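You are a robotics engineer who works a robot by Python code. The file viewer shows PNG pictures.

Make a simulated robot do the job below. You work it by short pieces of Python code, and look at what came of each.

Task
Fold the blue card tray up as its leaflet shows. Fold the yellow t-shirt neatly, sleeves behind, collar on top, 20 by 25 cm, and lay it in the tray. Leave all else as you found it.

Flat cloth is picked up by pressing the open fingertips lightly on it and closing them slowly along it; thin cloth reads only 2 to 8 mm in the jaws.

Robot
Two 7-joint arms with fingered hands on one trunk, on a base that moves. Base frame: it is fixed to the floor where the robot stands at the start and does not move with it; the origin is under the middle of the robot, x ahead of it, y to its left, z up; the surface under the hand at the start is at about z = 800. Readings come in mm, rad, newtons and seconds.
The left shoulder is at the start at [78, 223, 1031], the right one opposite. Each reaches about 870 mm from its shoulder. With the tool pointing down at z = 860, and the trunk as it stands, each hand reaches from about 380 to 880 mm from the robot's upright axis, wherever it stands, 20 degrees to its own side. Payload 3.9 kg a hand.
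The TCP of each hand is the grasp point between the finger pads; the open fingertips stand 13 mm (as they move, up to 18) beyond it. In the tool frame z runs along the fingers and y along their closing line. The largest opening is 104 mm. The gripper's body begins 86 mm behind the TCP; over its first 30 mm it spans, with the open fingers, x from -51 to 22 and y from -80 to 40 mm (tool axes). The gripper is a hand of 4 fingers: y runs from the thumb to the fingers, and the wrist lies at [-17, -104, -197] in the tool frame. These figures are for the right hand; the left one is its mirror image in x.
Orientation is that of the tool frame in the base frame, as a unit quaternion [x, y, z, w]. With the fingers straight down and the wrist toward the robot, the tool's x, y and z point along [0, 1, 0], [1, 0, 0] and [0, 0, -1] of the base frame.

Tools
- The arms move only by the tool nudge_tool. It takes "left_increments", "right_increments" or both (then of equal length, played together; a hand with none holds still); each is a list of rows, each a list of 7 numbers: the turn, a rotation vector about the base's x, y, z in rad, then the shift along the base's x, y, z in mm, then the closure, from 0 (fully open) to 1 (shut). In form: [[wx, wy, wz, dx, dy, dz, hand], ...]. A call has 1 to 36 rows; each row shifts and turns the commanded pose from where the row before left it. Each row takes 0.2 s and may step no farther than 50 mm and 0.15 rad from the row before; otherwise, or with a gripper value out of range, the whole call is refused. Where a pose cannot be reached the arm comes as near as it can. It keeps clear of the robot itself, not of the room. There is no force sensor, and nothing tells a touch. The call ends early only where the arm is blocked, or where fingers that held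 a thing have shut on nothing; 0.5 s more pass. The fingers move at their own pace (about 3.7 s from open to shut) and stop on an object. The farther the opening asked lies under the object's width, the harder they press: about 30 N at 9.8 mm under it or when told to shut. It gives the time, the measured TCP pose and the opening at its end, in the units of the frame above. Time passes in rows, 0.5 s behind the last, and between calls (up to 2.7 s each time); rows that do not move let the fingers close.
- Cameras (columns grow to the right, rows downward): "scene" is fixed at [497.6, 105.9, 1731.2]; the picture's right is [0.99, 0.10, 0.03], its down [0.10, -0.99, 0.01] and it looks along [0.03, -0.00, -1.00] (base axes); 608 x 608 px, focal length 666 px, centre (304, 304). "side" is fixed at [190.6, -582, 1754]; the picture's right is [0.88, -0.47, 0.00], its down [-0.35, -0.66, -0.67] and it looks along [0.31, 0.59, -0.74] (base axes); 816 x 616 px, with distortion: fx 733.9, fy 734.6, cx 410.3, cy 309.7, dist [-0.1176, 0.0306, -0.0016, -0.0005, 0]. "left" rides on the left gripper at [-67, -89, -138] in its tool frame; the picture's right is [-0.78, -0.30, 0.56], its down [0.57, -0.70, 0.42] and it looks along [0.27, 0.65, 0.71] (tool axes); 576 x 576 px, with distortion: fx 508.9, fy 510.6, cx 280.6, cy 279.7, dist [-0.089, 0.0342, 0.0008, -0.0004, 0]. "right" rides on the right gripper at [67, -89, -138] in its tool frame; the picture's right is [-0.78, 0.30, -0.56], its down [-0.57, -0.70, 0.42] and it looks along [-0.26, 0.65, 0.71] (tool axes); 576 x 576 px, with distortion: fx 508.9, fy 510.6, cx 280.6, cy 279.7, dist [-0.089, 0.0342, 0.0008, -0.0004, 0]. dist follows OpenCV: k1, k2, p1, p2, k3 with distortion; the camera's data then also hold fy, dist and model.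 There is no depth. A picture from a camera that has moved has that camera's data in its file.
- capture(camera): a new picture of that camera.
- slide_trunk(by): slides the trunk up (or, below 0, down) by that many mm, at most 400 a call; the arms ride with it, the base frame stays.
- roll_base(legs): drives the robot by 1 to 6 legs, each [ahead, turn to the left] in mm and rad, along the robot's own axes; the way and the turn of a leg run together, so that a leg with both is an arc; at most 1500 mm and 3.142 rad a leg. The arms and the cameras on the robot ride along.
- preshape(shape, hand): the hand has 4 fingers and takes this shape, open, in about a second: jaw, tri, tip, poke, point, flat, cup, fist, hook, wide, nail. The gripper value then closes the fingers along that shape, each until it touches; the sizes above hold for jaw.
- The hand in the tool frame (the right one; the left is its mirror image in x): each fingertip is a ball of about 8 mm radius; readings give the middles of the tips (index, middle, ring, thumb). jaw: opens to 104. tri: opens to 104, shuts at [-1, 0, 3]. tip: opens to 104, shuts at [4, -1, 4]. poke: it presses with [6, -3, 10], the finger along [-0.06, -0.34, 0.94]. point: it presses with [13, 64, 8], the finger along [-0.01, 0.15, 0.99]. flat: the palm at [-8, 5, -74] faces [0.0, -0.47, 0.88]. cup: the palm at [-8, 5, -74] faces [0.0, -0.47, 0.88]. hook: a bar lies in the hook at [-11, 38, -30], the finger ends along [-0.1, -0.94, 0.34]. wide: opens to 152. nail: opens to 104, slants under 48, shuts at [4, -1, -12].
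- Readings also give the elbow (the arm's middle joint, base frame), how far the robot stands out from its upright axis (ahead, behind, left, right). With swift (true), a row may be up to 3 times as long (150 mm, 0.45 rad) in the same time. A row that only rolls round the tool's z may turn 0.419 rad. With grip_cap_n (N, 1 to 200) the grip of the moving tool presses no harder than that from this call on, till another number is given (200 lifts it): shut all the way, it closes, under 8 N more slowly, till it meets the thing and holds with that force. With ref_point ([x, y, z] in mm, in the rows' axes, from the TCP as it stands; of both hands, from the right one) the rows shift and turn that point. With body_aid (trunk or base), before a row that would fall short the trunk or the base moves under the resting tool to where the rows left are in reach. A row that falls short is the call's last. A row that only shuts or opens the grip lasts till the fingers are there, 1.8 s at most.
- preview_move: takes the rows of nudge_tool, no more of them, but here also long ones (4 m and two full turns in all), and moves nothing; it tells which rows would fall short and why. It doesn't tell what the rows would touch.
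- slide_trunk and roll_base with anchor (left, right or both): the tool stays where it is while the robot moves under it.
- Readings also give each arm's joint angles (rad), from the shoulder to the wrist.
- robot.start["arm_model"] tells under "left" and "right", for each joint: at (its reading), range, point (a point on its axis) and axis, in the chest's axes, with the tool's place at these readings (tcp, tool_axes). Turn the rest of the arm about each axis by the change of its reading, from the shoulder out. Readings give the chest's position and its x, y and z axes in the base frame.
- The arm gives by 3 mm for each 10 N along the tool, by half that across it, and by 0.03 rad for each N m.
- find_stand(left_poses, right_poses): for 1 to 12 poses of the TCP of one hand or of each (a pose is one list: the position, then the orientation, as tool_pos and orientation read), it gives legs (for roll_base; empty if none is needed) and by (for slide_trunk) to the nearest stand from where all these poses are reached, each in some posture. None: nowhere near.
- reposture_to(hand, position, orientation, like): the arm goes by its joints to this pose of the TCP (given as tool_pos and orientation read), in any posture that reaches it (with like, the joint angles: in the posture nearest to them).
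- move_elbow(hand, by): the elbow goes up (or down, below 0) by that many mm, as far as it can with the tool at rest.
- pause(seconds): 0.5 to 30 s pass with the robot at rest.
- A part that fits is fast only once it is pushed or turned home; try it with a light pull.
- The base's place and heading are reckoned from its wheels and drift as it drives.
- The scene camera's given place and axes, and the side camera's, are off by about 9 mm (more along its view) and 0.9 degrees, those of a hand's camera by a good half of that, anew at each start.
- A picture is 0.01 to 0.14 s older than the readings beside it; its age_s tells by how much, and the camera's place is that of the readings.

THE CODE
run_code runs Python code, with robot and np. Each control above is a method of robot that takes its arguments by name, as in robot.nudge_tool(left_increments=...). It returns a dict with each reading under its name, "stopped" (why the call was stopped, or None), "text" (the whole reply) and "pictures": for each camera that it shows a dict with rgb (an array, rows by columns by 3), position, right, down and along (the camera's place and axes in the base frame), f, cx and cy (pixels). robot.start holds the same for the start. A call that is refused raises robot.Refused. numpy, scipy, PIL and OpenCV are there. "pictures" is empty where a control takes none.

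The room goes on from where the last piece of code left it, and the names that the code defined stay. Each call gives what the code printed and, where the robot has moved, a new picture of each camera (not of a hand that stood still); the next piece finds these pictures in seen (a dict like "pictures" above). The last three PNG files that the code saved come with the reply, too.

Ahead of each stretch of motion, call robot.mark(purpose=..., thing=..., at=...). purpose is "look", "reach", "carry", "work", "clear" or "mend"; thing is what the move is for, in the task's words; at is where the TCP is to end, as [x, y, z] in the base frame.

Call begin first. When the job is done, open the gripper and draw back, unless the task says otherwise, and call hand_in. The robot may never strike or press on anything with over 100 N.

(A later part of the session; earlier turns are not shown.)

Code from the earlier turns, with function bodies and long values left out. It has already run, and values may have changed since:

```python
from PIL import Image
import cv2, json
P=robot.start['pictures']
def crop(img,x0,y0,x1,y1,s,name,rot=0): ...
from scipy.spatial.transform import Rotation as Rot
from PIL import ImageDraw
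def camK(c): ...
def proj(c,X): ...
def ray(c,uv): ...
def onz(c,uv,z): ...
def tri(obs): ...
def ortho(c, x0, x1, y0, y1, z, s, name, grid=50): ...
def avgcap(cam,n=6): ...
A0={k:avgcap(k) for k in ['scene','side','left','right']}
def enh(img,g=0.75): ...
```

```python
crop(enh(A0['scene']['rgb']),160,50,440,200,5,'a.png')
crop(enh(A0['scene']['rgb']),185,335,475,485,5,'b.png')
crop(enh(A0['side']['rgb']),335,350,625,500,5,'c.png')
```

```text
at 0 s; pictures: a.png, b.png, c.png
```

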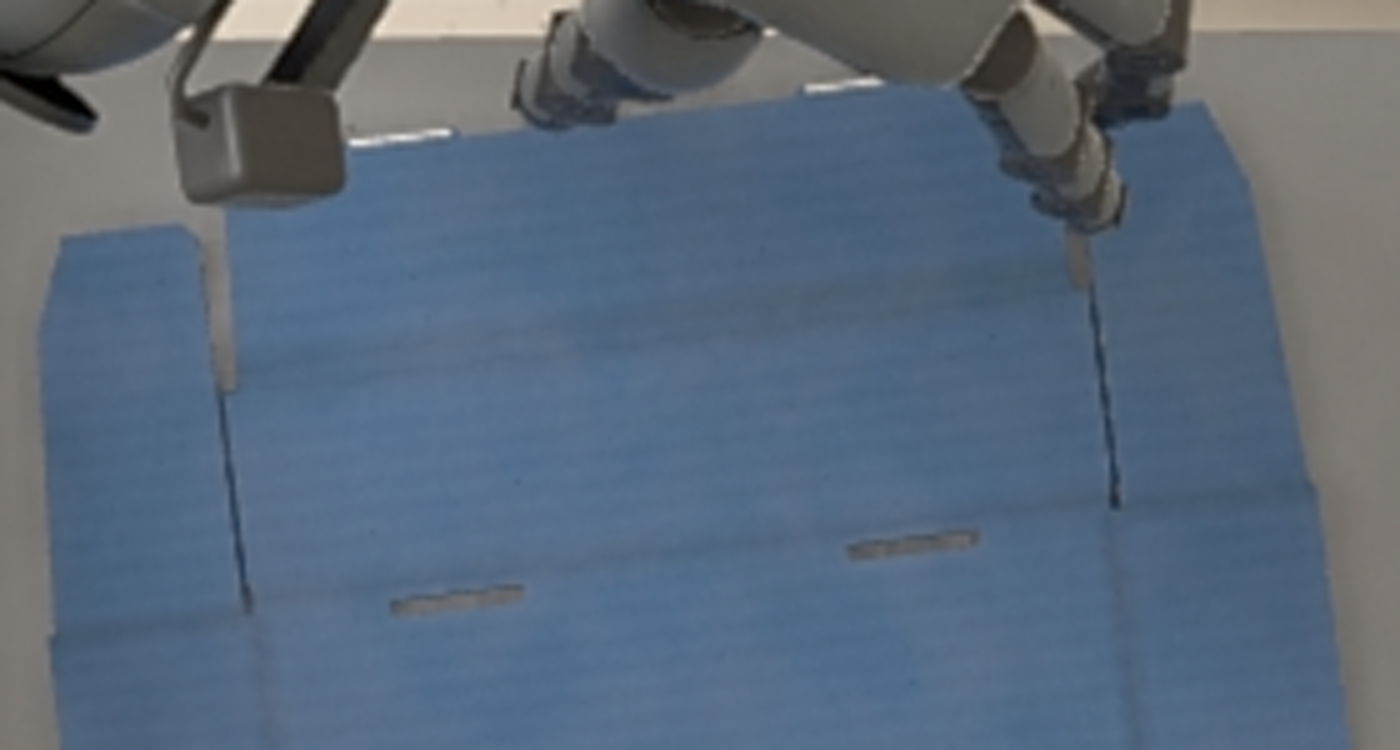

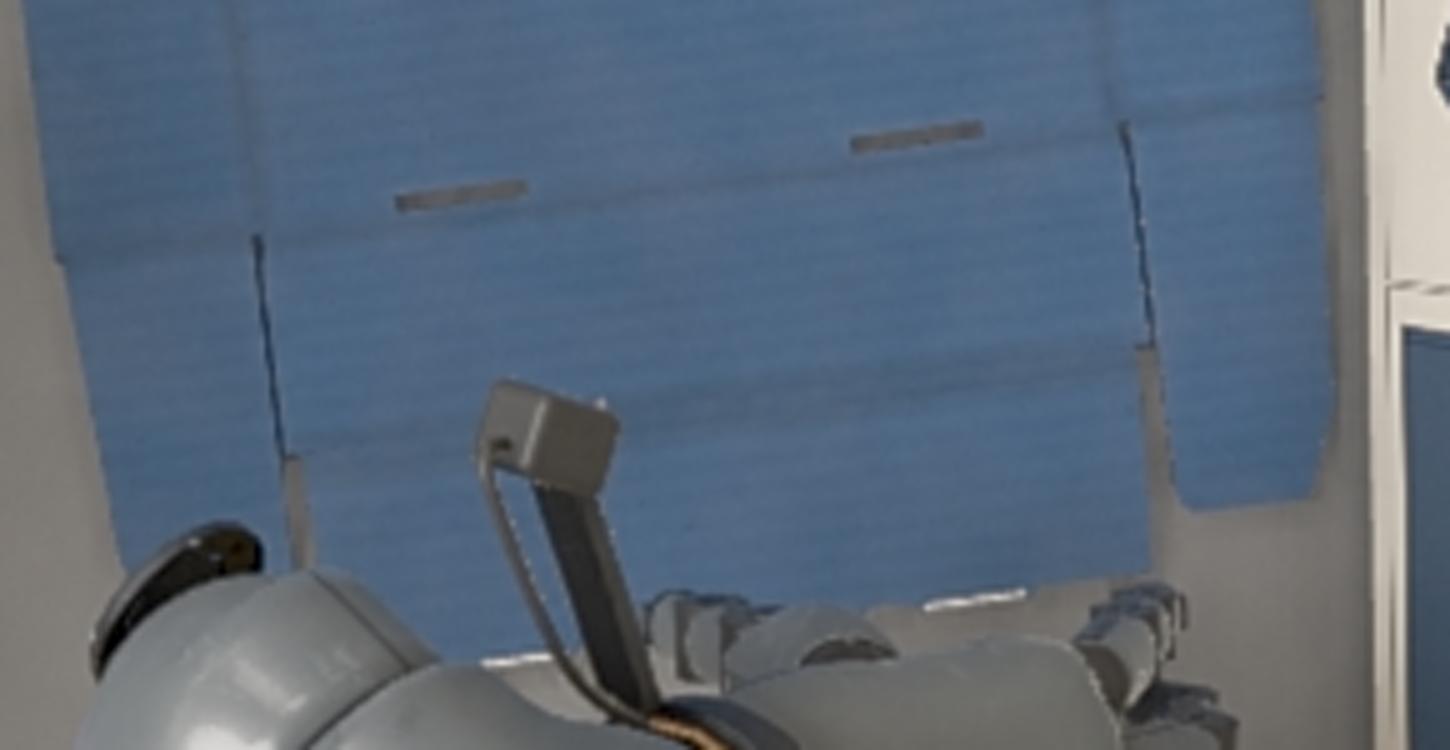

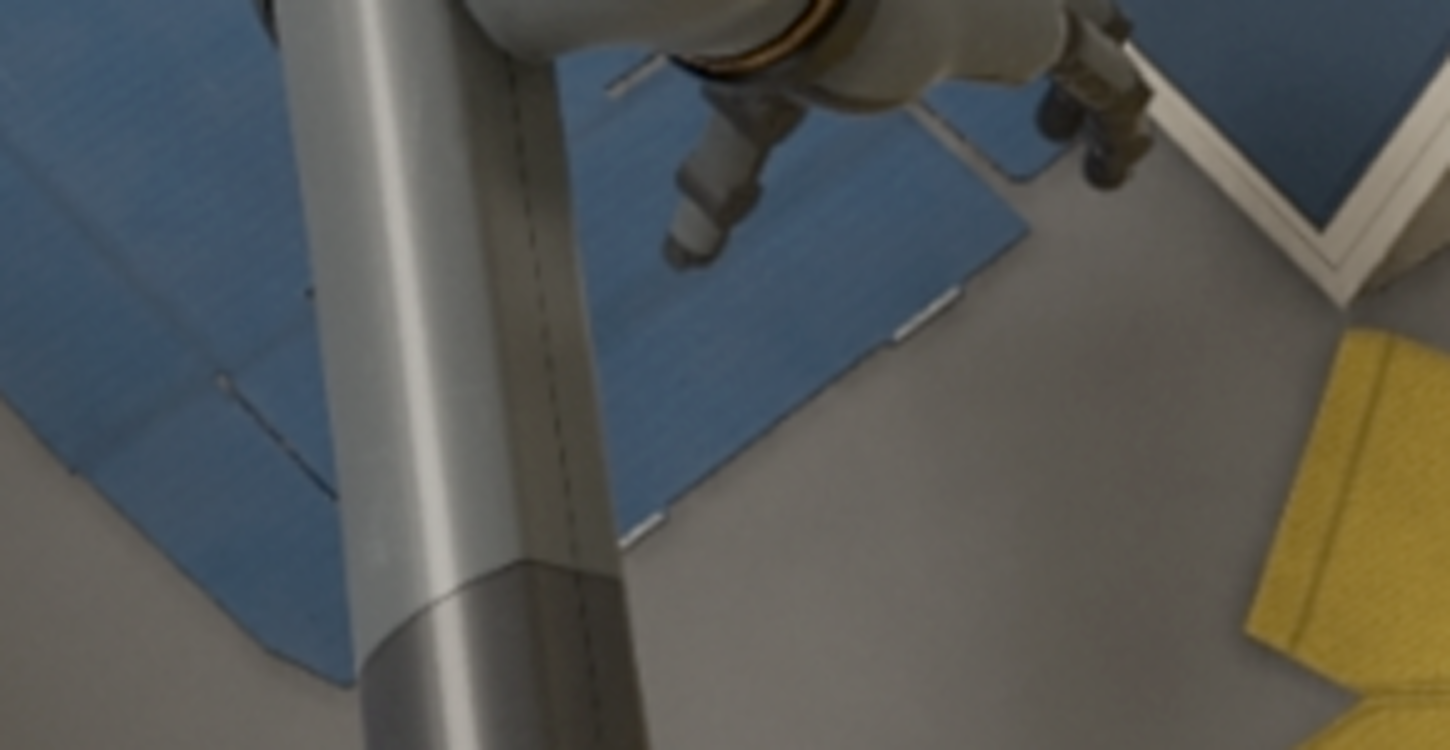

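```python
from scipy.optimize import least_squares
def cv(d,x0,y0,s): return {k:(x0+v[0]/s,y0+v[1]/s) for k,v in d.items()}
O={}
O['scene']={**cv(dict(NL=(248,611),FL=(1115,507),sNL0=(391,608),sNL1=(523,592),sFL0=(848,553),sFL1=(978,538),nNL=(50,637),nFL=(1315,486),eNL=(62,238),cNL=(39,330),eFL=(1203,100),cFL=(1249,181),stNL=(237,392),stFL=(1071,289),tNL1=(452,132),tFL0=(805,92)),160,50,5),
 **cv(dict(NR=(257,235),FR=(1124,122),sNR0=(396,204),sNR1=(527,187),sFR0=(851,146),sFR1=(984,129),nNR=(55,261),nFR=(1325,97),eFR=(1313,496),cFR=(1333,405),stFR=(1136,347),stNR=(301,456),iFR=(1153,570),tFR0=(924,607),tFR1=(1026,594)),185,335,5),
 'lfL':(456.3,203.0),'lfR':(459.8,507.0)}
O['side']={**cv(dict(NL=(428,783),FL=(1184,355),sNL0=(566,716),sNL1=(686,650),sFL0=(966,490),sFL1=(1078,428),nNL=(240,888),nFL=(1346,267),eNL=(79,611),cNL=(98,691),eFL=(1054,92),cFL=(1137,122),stNL=(313,638),stFL=(1032,249),iNL=(204,502),iFL=(894,138),tNL0=(312,434),tNL1=(402,387),tFL0=(700,229),tFL1=(786,185)),215,205,7),
 **cv(dict(NR=(220,376),nNR=(74,472),sFR0=(607,94),iFR=(1030,229),tFR0=(894,339),tFR1=(959,290),lfR=(1345,310)),335,350,5),'lfL':(449.7,257.3)}
O['left']=cv(dict(FL=(403,692),sFL1=(511,774),sFL0=(612,873),nFL=(291,579),eFL=(71,861),cFL=(111,783),stFL=(254,850),iFL=(112,1006),tFL1=(169,1115),tFL0=(222,1202),lfL=(411,332)),260,60,2.6)
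O['right']=cv(dict(FR=(8,349),nFR=(126,158),eFR=(561,453),cFR=(476,370),stFR=(312,512),iFR=(577,646),tFR1=(550,800),tFR0=(522,937)),0,60,2.6)
def tips(r,h):
    R=Rot.from_quat(r[h+'_orientation']).as_matrix()
    return np.array(r[h+'_tool_pos'])+np.array(r[h+'_fingertips'])@R.T
for h in ['left','right']:
    T=tips(robot.start,h)
    print(h,T.round(1))
    for cam in ['side','scene',h]: print(cam,proj(A0[cam],T).round(1).tolist())
crop(enh(A0['side']['rgb']),270,120,390,210,8,'a.png')
crop(enh(A0['right']['rgb']),260,190,400,310,6,'b.png')
crop(enh(A0['left']['rgb']),160,190,300,310,6,'c.png')
```

```text
left [[576.7 350.5 990.1]
 [577.6 372.7 988.4]
 [577.6 397.5 993.2]
 [457.9 362.3 992.3]]
side [[354.8, 171.9], [349.9, 165.5], [343.8, 155.6], [286.7, 187.7]]
scene [[379.6, 87.9], [382.2, 68.6], [385.0, 44.8], [274.4, 64.9]]
left [[259.2, 249.1], [221.6, 279.9], [172.6, 307.7], [339.6, 560.0]]
right [[ 672.7  -70.5  886.3]
 [ 672.9  -93.8  886.2]
 [ 671.8 -117.4  890.3]
 [ 553.7  -82.5  888.7]]
side [[535.0, 362.2], [543.9, 373.1], [552.8, 383.1], [471.3, 397.7]]
scene [[409.7, 450.5], [408.0, 468.6], [405.9, 487.8], [316.2, 451.4]]
right [[302.4, 247.9], [343.8, 279.7], [389.1, 308.7], [222.3, 557.3]]
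at 0 s; pictures: a.png, b.png, c.png
```

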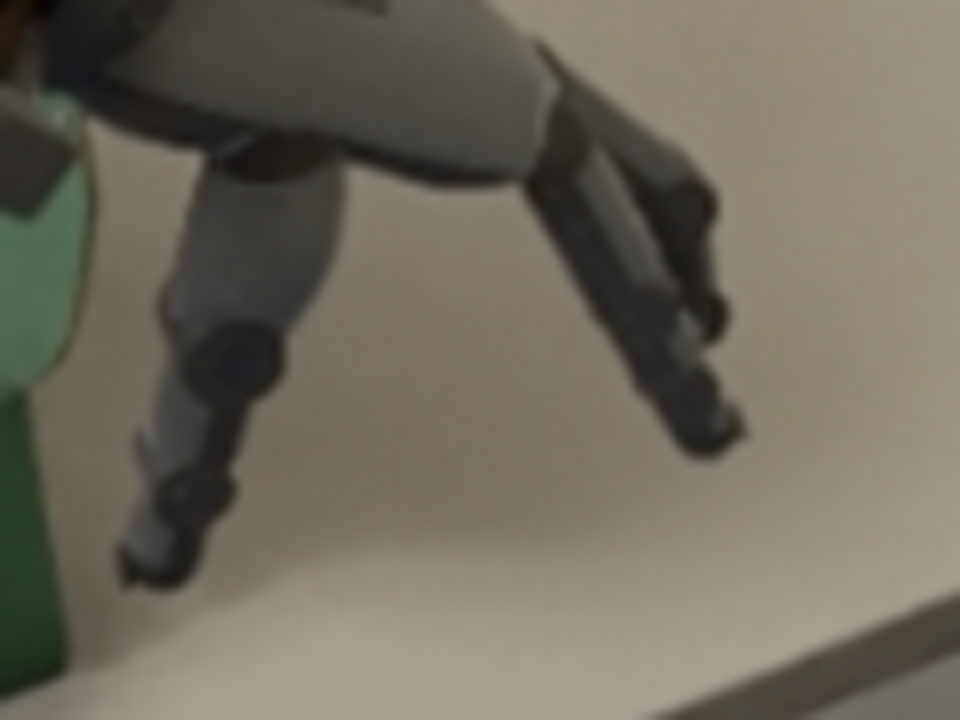

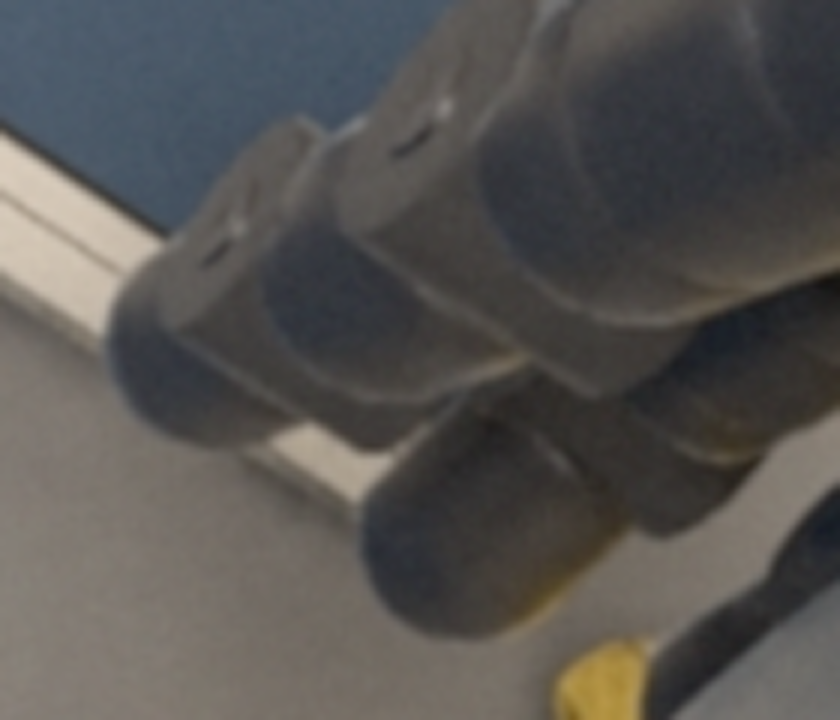

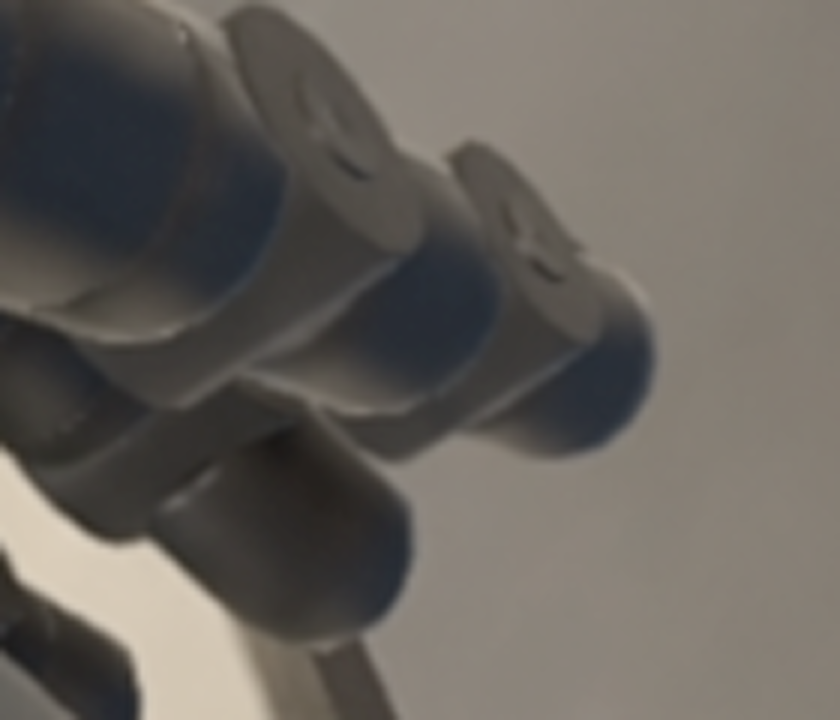

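```python
def adj(c,p):
    K,d,R,pos=camK(c); c=dict(c)
    R2=Rot.from_rotvec(p[:3]).as_matrix()@R  # rotation in camera axes
    c['right'],c['down'],c['along']=R2; c['position']=pos+R.T@p[3:6]; return c
TL=tips(robot.start,'left');TR=tips(robot.start,'right')
known=[('right',TR[0],(295.8,246.7),1.5),('right',TR[1],(338,278.7),1.5),('left',TL[0],(251.5,248.7),1.5),('left',TL[1],(211.2,280),1.5),
 ('side',TL[0],(358.3,173.5),2),('side',TL[3],(290,189.8),2),('side',TR[3],(472.4,399),2),('side',TR[1],(546.6,373.6),2),('side',TR[2],(556,383.4),2),
 ('scene',TL[0],(376.5,90.5),2.5),('scene',TL[3],(269,69.5),2.5),('scene',TR[3],(320,459),3),('scene',TR[0],(414.5,458),3)]
cams=['scene','side','left','right']
names=[k for k in set().union(*[set(O[c]) for c in cams]) if sum(k in O[c] for c in cams)>=2 or k[0]=='s' and k[1]!='t']
names.sort()
flat=[k for k in names if k in('NL','FL','NR','FR') or (k[0]=='s' and k[1]!='t')]
X0=np.array([onz(A0[[c for c in cams if k in O[c]][0]],[O[[c for c in cams if k in O[c]][0]][k]],803)[0] for k in names])
def res(v):
    cs={c:adj(A0[c],v[6*i:6*i+6]) for i,c in enumerate(cams)}
    zf=v[24];X=v[25:].reshape(-1,3);r=[]
    for i,c in enumerate(cams):
        s=1 if i<2 else .55
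        r+=list(v[6*i:6*i+3]/(0.009*s))+list(v[6*i+3:6*i+6]/(np.array([5,5,8])*s))
        for j,k in enumerate(names):
            if k in O[c]: r+=list((proj(cs[c],X[j])-O[c][k])/0.5)
    for c,x,uv,s in known: r+=list((proj(cs[c],x)-uv)/s)
    for j,k in enumerate(names):
        if k in flat: r.append((X[j,2]-zf)/0.5)
    r.append((zf-803)/5)
    return np.array(r)
sol=least_squares(res,np.r_[np.zeros(24),803,X0.ravel()],loss='soft_l1')
v=sol.x;CAL={c:v[6*i:6*i+6] for i,c in enumerate(cams)}
print({c:CAL[c].round(4) for c in cams},v[24],np.sqrt(np.mean(sol.fun**2)))
XP=dict(zip(names,v[25:].reshape(-1,3)))
for k in names: print(k,XP[k].round(1))
for c,x,uv,s in known: print(c,(proj(adj(A0[c],CAL[c]),x)-uv).round(1))
```

```text
{'scene': array([-9.0000e-03,  4.9000e-03, -1.7100e-02,  1.9664e+00, -9.6250e-01,
        1.1319e+01]), 'side': array([ 9.0000e-04,  4.4000e-03, -1.5000e-03,  3.4970e-01, -2.1677e+00,
       -6.2638e+00]), 'left': array([-3.3000e-03, -2.4000e-03,  1.0000e-04,  3.3727e+00,  7.8910e-01,
       -1.6876e+00]), 'right': array([-1.0000e-04, -2.3000e-03, -5.8000e-03,  2.4128e+00,  7.6900e-02,
        4.7093e+00])} 797.4530382878727 0.4799163560792645
FL [610.6 331.5 797.3]
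FR [671.5  45.9 797.4]
NL [373.6 281.3 797.4]
NR [434.7  -4.8 797.4]
cFL [641.  424.4 795.5]
cFR [736.  -27.1 798.6]
cNL [309.3 354.4 794. ]
eFL [626.  446.9 794.9]
eFR [733.2 -53.8 796. ]
eNL [314.  379.4 798.2]
iFL [577.7 450.2 795.5]
iFR [689.7 -77.4 797.6]
lfL [718.5 269.  795.4]
lfR [ 757.6 -152.2  800.1]
nFL [666.2 343.1 794.8]
nFR [726.9  57.9 797. ]
nNL [319.9 269.3 798.6]
nNR [379.8 -16.1 798.6]
sFL0 [537.5 311.1 797.5]
sFL1 [573.1 318.7 797.4]
sFR0 [596.3  33.5 797.5]
sFR1 [632.9  41.  797.5]
sNL0 [412.8 285.7 797.5]
sNL1 [448.8 293.1 797.4]
sNR0 [472.    7.  797.5]
sNR1 [507.7  14.7 797.5]
stFL [593.5 390.2 798.8]
stFR [680.3 -16.3 796.9]
stNL [365.3 341.4 798. ]
tFL0 [514.8 438.7 797.6]
tFL1 [541.5 444.4 797.3]
tFR0 [626.9 -92.5 798.5]
tFR1 [655.1 -86.5 797.6]
tNL1 [418.5 418.4 797.8]
right [-0.1  0.3]
right [0.3 0.6]
left [-1.3  0.5]
left [ 1.9 -0.3]
side [-0.4 -0.3]
side [ 0.2 -0.6]
side [ 1.6 -1.1]
side [-0.3 -0.2]
side [-0.9 -0.1]
scene [1.8 0.1]
scene [ 2.4 -0.1]
scene [0.6 1.3]
scene [ 1.2 -0.2]
at 0 s; pictures: none, as the robot has not moved
```

```python
def cal(c,name): return adj(c,CAL[name])
C0={k:cal(A0[k],k) for k in cams}
Cc=np.mean([XP[k] for k in ['NL','FL','NR','FR']],0)
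uu=(XP['FL']-XP['NL']+XP['FR']-XP['NR']);th0=np.arctan2(uu[1],uu[0]);print(Cc,np.degrees(th0))
Rz=lambda a:Rot.from_rotvec([0,0,a]).as_matrix()
for k in names:
    cs=[c for c in cams if k in O[c]]
    x=np.mean([onz(C0[c],[O[c][k]],797.4)[0] for c in cs],0)
    print(k,(Rz(th0).T@(x-Cc))[:2].round(1),end='; ')
print()
# leaflet features
print('5 fig corner',tri([(C0['scene'],(539,275.5)),(C0['side'],(522.5,228.5))]))
print('above sq TL',tri([(C0['scene'],(526,409.5)),(C0['side'],(578.7,296.5))]))
print('above sq TR',tri([(C0['scene'],(527.5,513.5)),(C0['side'],(634.5,347))]))
print('table near edge',onz(C0['scene'],[(146,60),(148,300),(150,560)],795).round(0))
print('table left edge',onz(C0['scene'],[(200,58),(440,57),(600,56)],795).round(0))
print('nb table corner',tri([(C0['scene'],(114,43)),(C0['side'],(173,290))]))
ortho(C0['scene'],230,850,-330,540,797,1.6,'a.png')
crop(enh(A0['scene']['rgb']),90,0,250,100,8,'b.png')
crop(enh(A0['side']['rgb']),150,230,310,330,8,'c.png')
```

```text
[522.59831994 163.45309696 797.40159339] 12.016458736855114
FL [120.9 145.6]; FR [ 121.3 -145.9]; NL [-121.2  146.2]; NR [-121.  -146.3]; cFL [169.2 229.8]; cFR [ 169.7 -231.2]; cNL [-169.1  229. ]; eFL [159.1 254.5]; eFR [ 160.  -255.8]; eNL [-159.   255.1]; iFL [112.6 267.7]; iFR [ 113.2 -270.3]; lfL [212.6  62.3]; lfR [ 165.4 -357.7]; nFL [176.5 144.8]; nFR [ 177.7 -146. ]; nNL [-176.2  146.4]; nNR [-176.9 -145.7]; sFL0 [ 45.2 141.7]; sFL1 [ 81.7 141.4]; sFR0 [  45.1 -142.3]; sFR1 [  82.4 -142.8]; sNL0 [-81.8 142.5]; sNL1 [-45.2 142.1]; sNR0 [ -82.  -142.5]; sNR1 [ -45.5 -142.4]; stFL [116.2 206.6]; stFR [ 116.6 -208.5]; stNL [-116.8  207.2]; tFL0 [ 49.6 270.9]; tFL1 [ 77.4 270.8]; tFR0 [  49.1 -272.1]; tFR1 [  77.8 -272.1]; tNL1 [-48.7 271.3]; 
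5 fig corner (array([799.7606843 , 168.2407383 , 914.39439706]), [0.9, 0.9])
above sq TL (array([802.06874011,   2.60782313, 898.28387099]), [0.3, 0.3])
above sq TR (array([ 813.29392511, -125.03399207,  901.01016832]), [0.5, 0.5])
table near edge [[ 273.  429.  795.]
 [ 303.   98.  795.]
 [ 336. -259.  795.]]
table left edge [[347. 438. 795.]
 [679. 470. 795.]
 [904. 492. 795.]]
nb table corner (array([226.03080921, 451.53387846, 781.82682592]), [3.1, 3.1])
at 0 s; pictures: a.png, b.png, c.png
```

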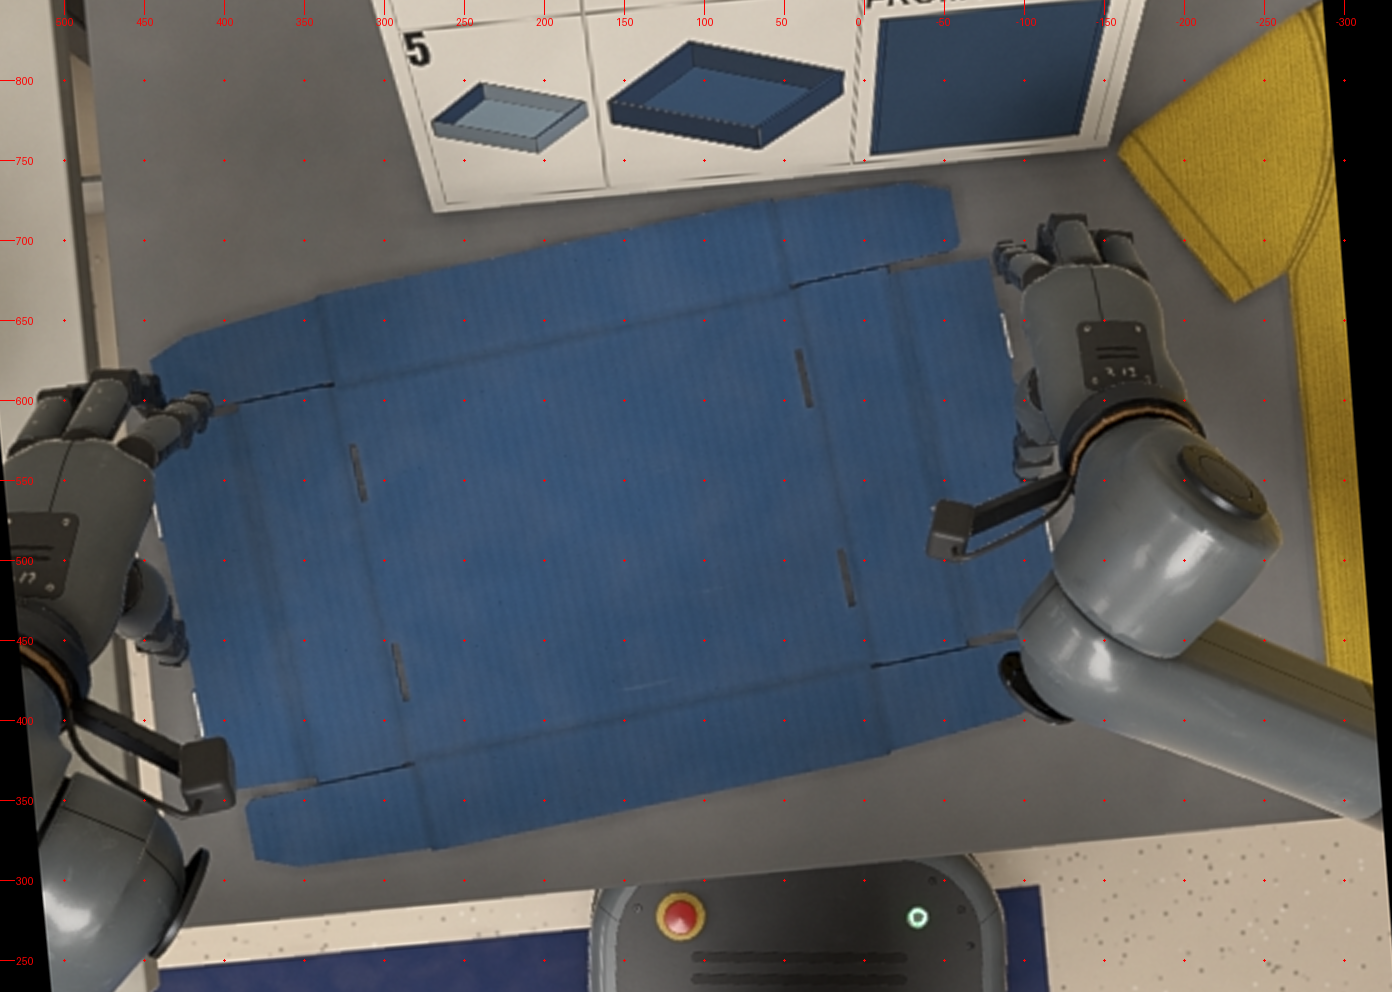

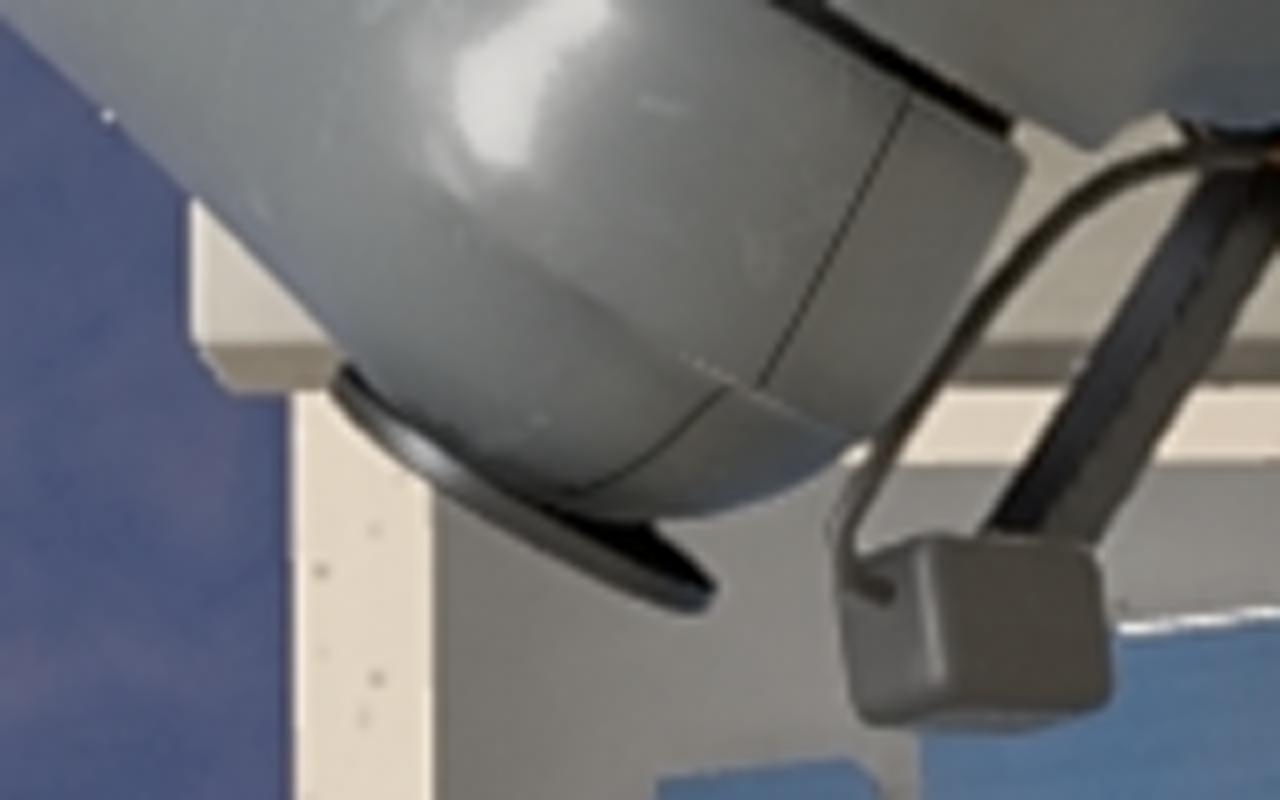

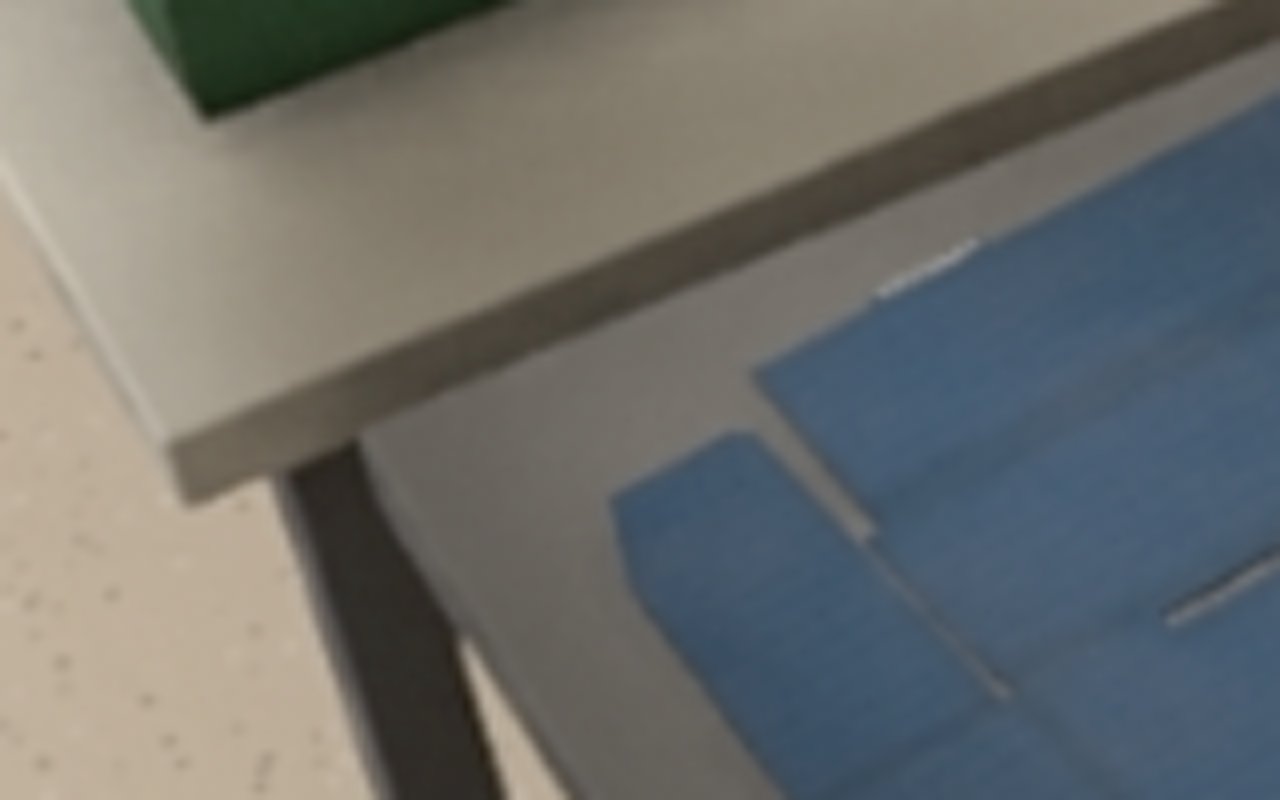

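```python
from scipy.spatial.transform import Slerp
R0=np.array([[0,1,0],[1,0,0],[0,0,-1.]]).T
def Rt(yaw,pitch=0,roll=0):
    return Rot.from_euler('ZYX',[yaw,pitch,roll],degrees=True).as_matrix()@R0
ST={'r':robot.start}
CMD={h:[np.array(robot.start[h+'_tool_pos'],float),Rot.from_quat(robot.start[h+'_orientation']).as_matrix(),0.0] for h in['left','right']}
TR_={'C':Cc.copy(),'th':np.degrees(th0)}
def W(u,v,w=0.):   # tray frame -> base; w over card top
    return TR_['C']+Rz(np.radians(TR_['th']))@np.array([u,v,w],float)
def Tf(x): return (np.asarray(x)-TR_['C'])@Rz(np.radians(TR_['th']))
def RT(yaw,pitch=0,roll=0): return Rt(TR_['th']+yaw,pitch,roll)
def path(h,wps,step=35,rstep=0.12,start=None,smooth=0):
    # wps: (pos,R,closure[,step or -nrows]); returns list of poses
    p,R,c=start if start is not None else CMD[h]; out=[]
    for w in wps:
        p1=p if w[0] is None else np.array(w[0],float); R1=R if w[1] is None else w[1]; c1=c if w[2] is None else w[2]
        s=w[3] if len(w)>3 else step
        rv=Rot.from_matrix(R1@R.T).as_rotvec()
        n=max(1,int(np.ceil(np.linalg.norm(rv)/rstep-1e-6)),int(np.ceil(np.linalg.norm(p1-p)/(s if s>0 else 48)-1e-6)),int(-s) if s<0 else 1)
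        for i in range(1,n+1):
            t=i/n; out.append([p+(p1-p)*t,Rot.from_rotvec(rv*t).as_matrix()@R,c+(c1-c)*t])
        p,R,c=p1,R1,c1
    for _ in range(smooth):
        Pp=np.array([(start or CMD[h])[0]]+[o[0] for o in out])
        for i in range(1,len(Pp)-1): out[i-1][0]=(Pp[i-1]+2*Pp[i]+Pp[i+1])/4
    return out
def rows(h,poses):
    p,R,c=CMD[h];o=[]
    for q in poses:
        o.append([float(x) for x in list(Rot.from_matrix(q[1]@R.T).as_rotvec())+list(q[0]-p)+[min(1,max(0,q[2]))]]);p,R=q[0],q[1]
    return o
def stretch(h,poses,n):
    if len(poses)==n: return poses
    L=[CMD[h]]+poses;o=[]
    for t in np.linspace(0,len(poses),n+1)[1:]:
        i=min(int(t),len(poses)-1);f=t-i;a,b=L[i],L[i+1]
        o.append([a[0]+(b[0]-a[0])*f,Rot.from_rotvec(Rot.from_matrix(b[1]@a[1].T).as_rotvec()*f).as_matrix()@a[1],a[2]+(b[2]-a[2])*f])
    return o
def rep(r,hs=('left','right')):
    for h in hs:
        e=np.array(r[h+'_tool_pos'])-CMD[h][0]
        er=Rot.from_matrix(Rot.from_quat(r[h+'_orientation']).as_matrix()@CMD[h][1].T).as_rotvec()
        print(h,r[h+'_tool_pos'],'err',e.round(1),er.round(3),'open',r[h+'_opening'],'tips',r[h+'_fingertips'])
    print('t',r['clock'],'stopped',r['stopped'])
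def sync(h):
    r=ST['r'];CMD[h][0]=np.array(r[h+'_tool_pos'],float);CMD[h][1]=Rot.from_quat(r[h+'_orientation']).as_matrix()
def go(left=None,right=None,pad=False,quiet=False,**kw):
    H={h:p for h,p in(('left',left),('right',right)) if p}
    n=max(len(p) for p in H.values())
    H={h:(p+[p[-1]]*(n-len(p)) if pad else stretch(h,p,n)) for h,p in H.items()}
    for i in range(0,n,36):
        r=robot.nudge_tool(**{h+'_increments':rows(h,p[i:i+36]) for h,p in H.items()},**kw); ST['r']=r
        for h,p in H.items(): q=p[i:i+36][-1];CMD[h]=[q[0].copy(),q[1].copy(),q[2]]
        if r['stopped']:
            print('STOPPED',r['text']);break
    if not quiet: rep(r,H.keys())
    return r
def pv(left=None,right=None,full=False):
    H={h:p for h,p in(('left',left),('right',right)) if p}
    n=max(len(p) for p in H.values())
    H={h:stretch(h,p,n) for h,p in H.items()}
    if n>36:
        idx=np.unique(np.linspace(0,n-1,36).round().astype(int));H={h:[p[i] for i in idx] for h,p in H.items()}
    r=robot.preview_move(**{h+'_increments':rows(h,p) for h,p in H.items()})
    print(r['text'] if not full else r);return r
pv(left=path('left',[(W(157,120,10),RT(0),.6),(W(60,120,50),None,None),(W(-157,120,80),None,None),(W(-157,120,10),None,None)]),right=path('right',[(W(0,-90,40),RT(20),0),(W(0,-90,10),None,0)]),full=True)
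pv(left=path('left',[(W(0,250,10),RT(-90),.6),(W(0,100,80),None,None)]))
pv(right=path('right',[(W(0,-250,10),RT(90),.6),(W(0,-100,80),None,None)]))
```

```text
{'stopped': None, 'text': 'left hand would fall short: row 14, 15, 16, 17 (row 14: joint 4, 6 at its end (1 is at the shoulder); short by 17.0 mm and 0.0 rad; the last pose is in reach with the trunk moved by 100.0 mm; with body_aid the robot looks for a place from which the rows are in reach)\nleft fingertips at the last pose, as now bent (base frame): [[405.0, 249.0, 805.0], [401.0, 271.0, 804.0], [396.0, 295.0, 808.0], [286.0, 236.0, 807.0]]\nright fingertips at the last pose, as now bent (base frame): [[585.0, 117.0, 805.0], [598.0, 98.0, 804.0], [610.0, 77.0, 808.0], [490.0, 43.0, 807.0]]', 'left hand would fall short': 'row 14, 15, 16, 17 (row 14: joint 4, 6 at its end (1 is at the shoulder); short by 17.0 mm and 0.0 rad; the last pose is in reach with the trunk moved by 100.0 mm; with body_aid the robot looks for a place from which the rows are in reach)', 'left fingertips at the last pose, as now bent (base frame)': [[405.0, 249.0, 805.0], [401.0, 271.0, 804.0], [396.0, 295.0, 808.0], [286.0, 236.0, 807.0]], 'right fingertips at the last pose, as now bent (base frame)': [[585.0, 117.0, 805.0], [598.0, 98.0, 804.0], [610.0, 77.0, 808.0], [490.0, 43.0, 807.0]], 'pictures': {}}
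every row is in reach
left fingertips at the last pose, as now bent (base frame): [[502.0, 201.0, 875.0], [525.0, 205.0, 874.0], [548.0, 210.0, 878.0], [489.0, 320.0, 877.0]]
every row is in reach
right fingertips at the last pose, as now bent (base frame): [[519.0, 120.0, 875.0], [541.0, 126.0, 874.0], [565.0, 130.0, 878.0], [555.0, 6.0, 877.0]]
at 0 s; pictures: scene, side
```

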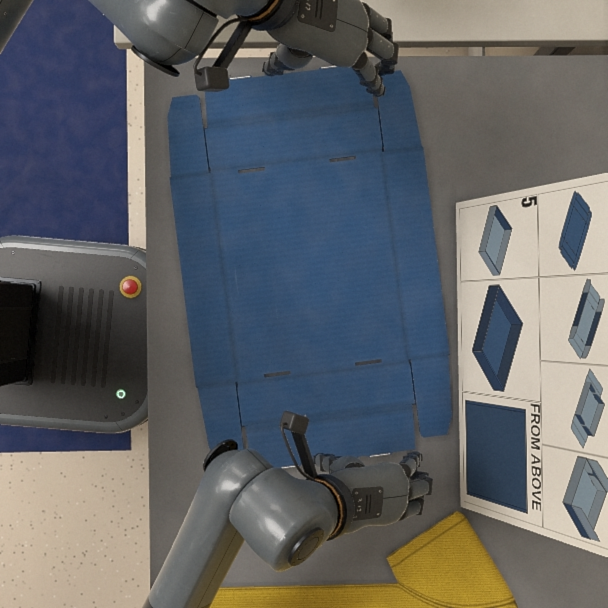

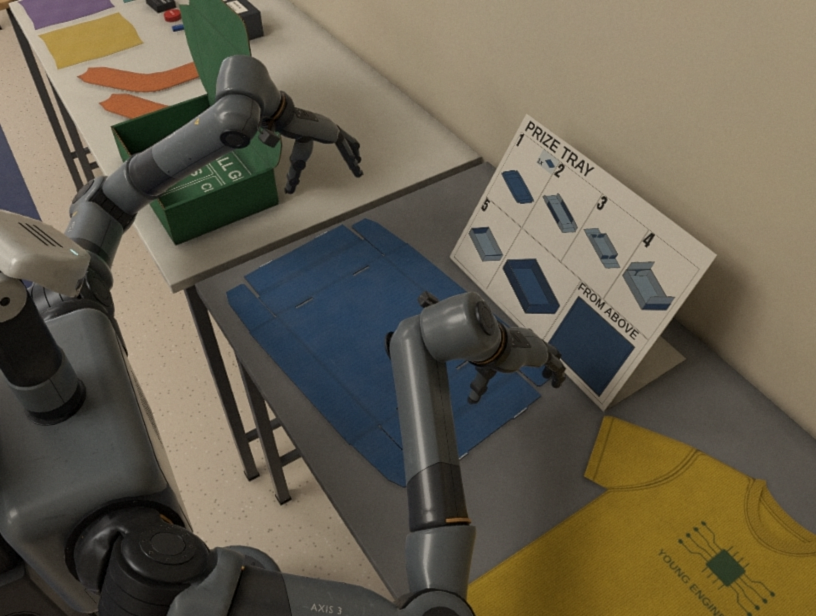

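```python
print('green box',onz(C0['side'],[(175,244),(277,205)],800).round(0))
robot.mark(purpose='reach',thing='blue card tray',at=W(157,120,45).tolist())
r=robot.slide_trunk(by=130,anchor='both');ST['r']=r;rep(r)
r=robot.preshape(shape='nail',hand='left');ST['r']=r;rep(r,['left'])
L=path('left',[(W(160,120,45),RT(0),1-40/104,-12)])
Rr=path('right',[(W(0,-90,50),RT(20),0,-9),(W(0,-90,19),None,0,-3)],smooth=1)
r=go(L,Rr);print(r['text'])
```

```text
green box [[265. 550. 800.]
 [483. 564. 800.]]
left [517.4, 361.9, 993.0] err [-0.1 -0.2 -0.4] [-0.001  0.001 -0.003] open 103.9 tips [[-11.8, 59.2, 2.9], [10.4, 60.2, 4.6], [35.2, 60.2, -0.3], [0.4, -59.6, 1.5]]
right [612.9, -82.9, 889.0] err [-0.1 -0.3 -1.1] [ 0.003  0.003 -0.001] open 103.7 tips [[11.9, 59.7, 3.5], [-11.4, 59.9, 3.7], [-35.1, 59.7, 0.3], [0.3, -59.3, 1.7]]
t 2.5 stopped None
left [517.4, 362.0, 993.6] err [-0.1 -0.1  0.2] [-0.    -0.    -0.003] open 98.3 tips [[-11.6, 58.7, 3.2], [11.3, -3.2, -43.3], [29.7, -7.1, -51.2], [0.4, -59.6, 1.5]]
t 3.4 stopped None
left [654.6, 314.0, 842.2] err [ 0.5 -0.1 -0.2] [ 0.004 -0.001 -0.002] open 41.0 tips [[-10.2, 25.7, -12.6], [10.8, -3.5, -46.6], [30.2, -6.8, -55.3], [-1.2, -26.6, -13.0]]
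right [540.5, 75.6, 816.8] err [-0.8  0.2  0.4] [-0.001  0.003 -0.003] open 103.7 tips [[11.9, 59.7, 3.5], [-11.4, 59.9, 3.7], [-35.1, 59.7, 0.3], [0.3, -59.3, 1.7]]
t 6.3 stopped None
clock: 6.3
left_tool_pos: [654.6, 314.0, 842.2]
left_orientation: [0.63, 0.777, 0.002, -0.001]
left_opening: 41.0
left_shape: nail
left_fingertips: [[-10.2, 25.7, -12.6], [10.8, -3.5, -46.6], [30.2, -6.8, -55.3], [-1.2, -26.6, -13.0]]
left_joint angles: [0.461, 0.815, -0.485, 1.665, 0.48, -1.216, 0.799]
left_elbow: [218.0, 411.9, 991.1]
right_tool_pos: [540.5, 75.6, 816.8]
right_orientation: [0.486, 0.874, -0.001, -0.001]
right_opening: 103.7
right_shape: jaw
right_fingertips: [[11.9, 59.7, 3.5], [-11.4, 59.9, 3.7], [-35.1, 59.7, 0.3], [0.3, -59.3, 1.7]]
right_joint angles: [0.84, 0.511, -1.183, 1.796, 0.471, -1.14, 0.895]
right_elbow: [307.0, -308.0, 999.9]
left joints allow a turn about the tool's z of: [1.92, -1.92]
right joints allow a turn about the tool's z of: [1.571, -2.269]
trunk travel left (down, up): [-613.0, 327.0]
robot x, y, heading: [-3.2, 0.5, 0.0]
stands out: [720.0, 240.0, 490.0, 370.0]
chest position: [0.2, 0.2, 1160.2]
chest axes: [[1.0, -0.0001, -0.0003], [0.0001, 1.0, -0.0001], [0.0003, 0.0001, 1.0]]
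at 6 s; pictures: scene, right, left, side
```

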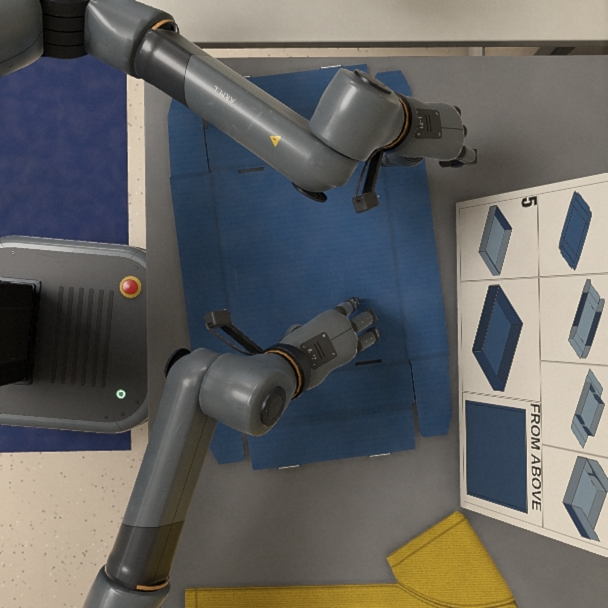

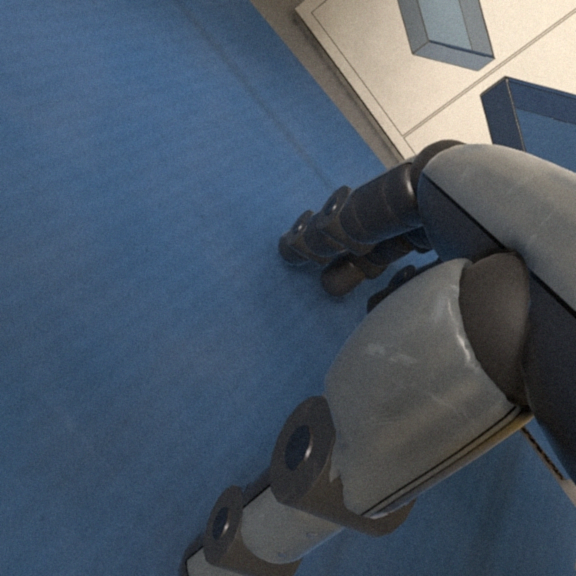

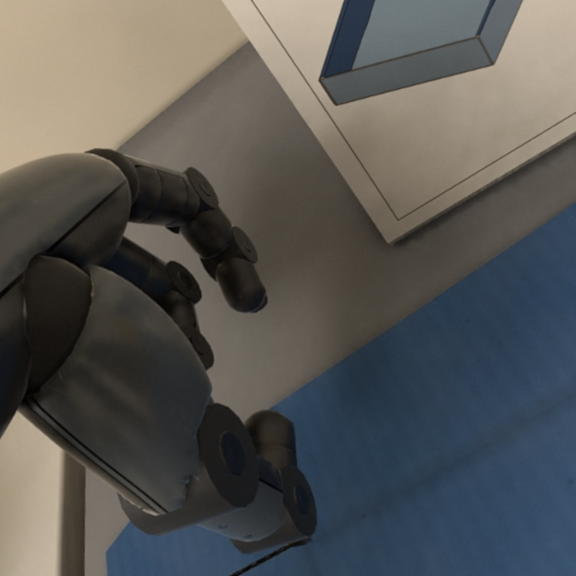

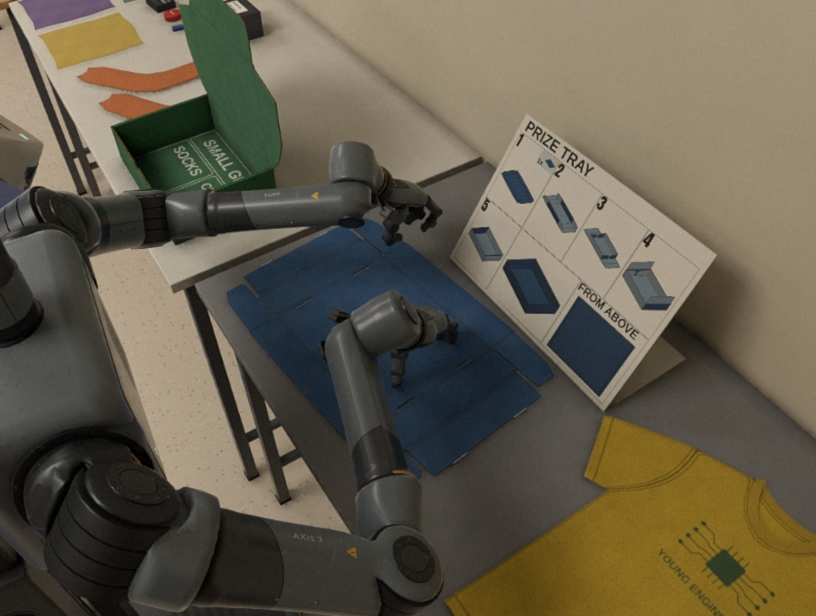

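```python
def cap(cam,n=5): return cal(avgcap(cam,n),cam)
S={k:cap(k) for k in cams}
crop(enh(S['left']['rgb'],.55),150,150,350,480,4,'a.png')
crop(enh(S['side']['rgb'],.6),360,170,460,260,10,'b.png')
T=tips(ST['r'],'left');print(T.round(1),Tf(T).round(1))
for k in ['left','side','scene']: print(k,proj(S[k],T).round(1).tolist())
print(Tf(onz(S['left'],[(300,387),(450,290),(570,209),(393,245)],797.4)).round(1))
```

```text
[[681.8 309.3 854.8]
 [648.9 323.6 888.8]
 [641.7 341.9 897.6]
 [628.8 307.3 855.1]] [[186.1 109.5  57.4]
 [156.9 130.4  91.4]
 [153.6 149.8 100.2]
 [133.8 118.6  57.7]]
left [[245.4, 293.2], [143.0, 360.5], [73.5, 396.7], [266.7, 437.5]]
side [[423.0, 227.7], [403.4, 214.6], [395.1, 206.3], [397.9, 237.3]]
scene [[442.0, 162.6], [423.1, 143.1], [419.9, 126.2], [401.6, 160.6]]
[[176.4 127.7  -0. ]
 [174.9  52.5  -0. ]
 [174.5  -0.8  -0. ]
 [209.9  61.2  -0. ]]
at 6 s; pictures: a.png, b.png
```

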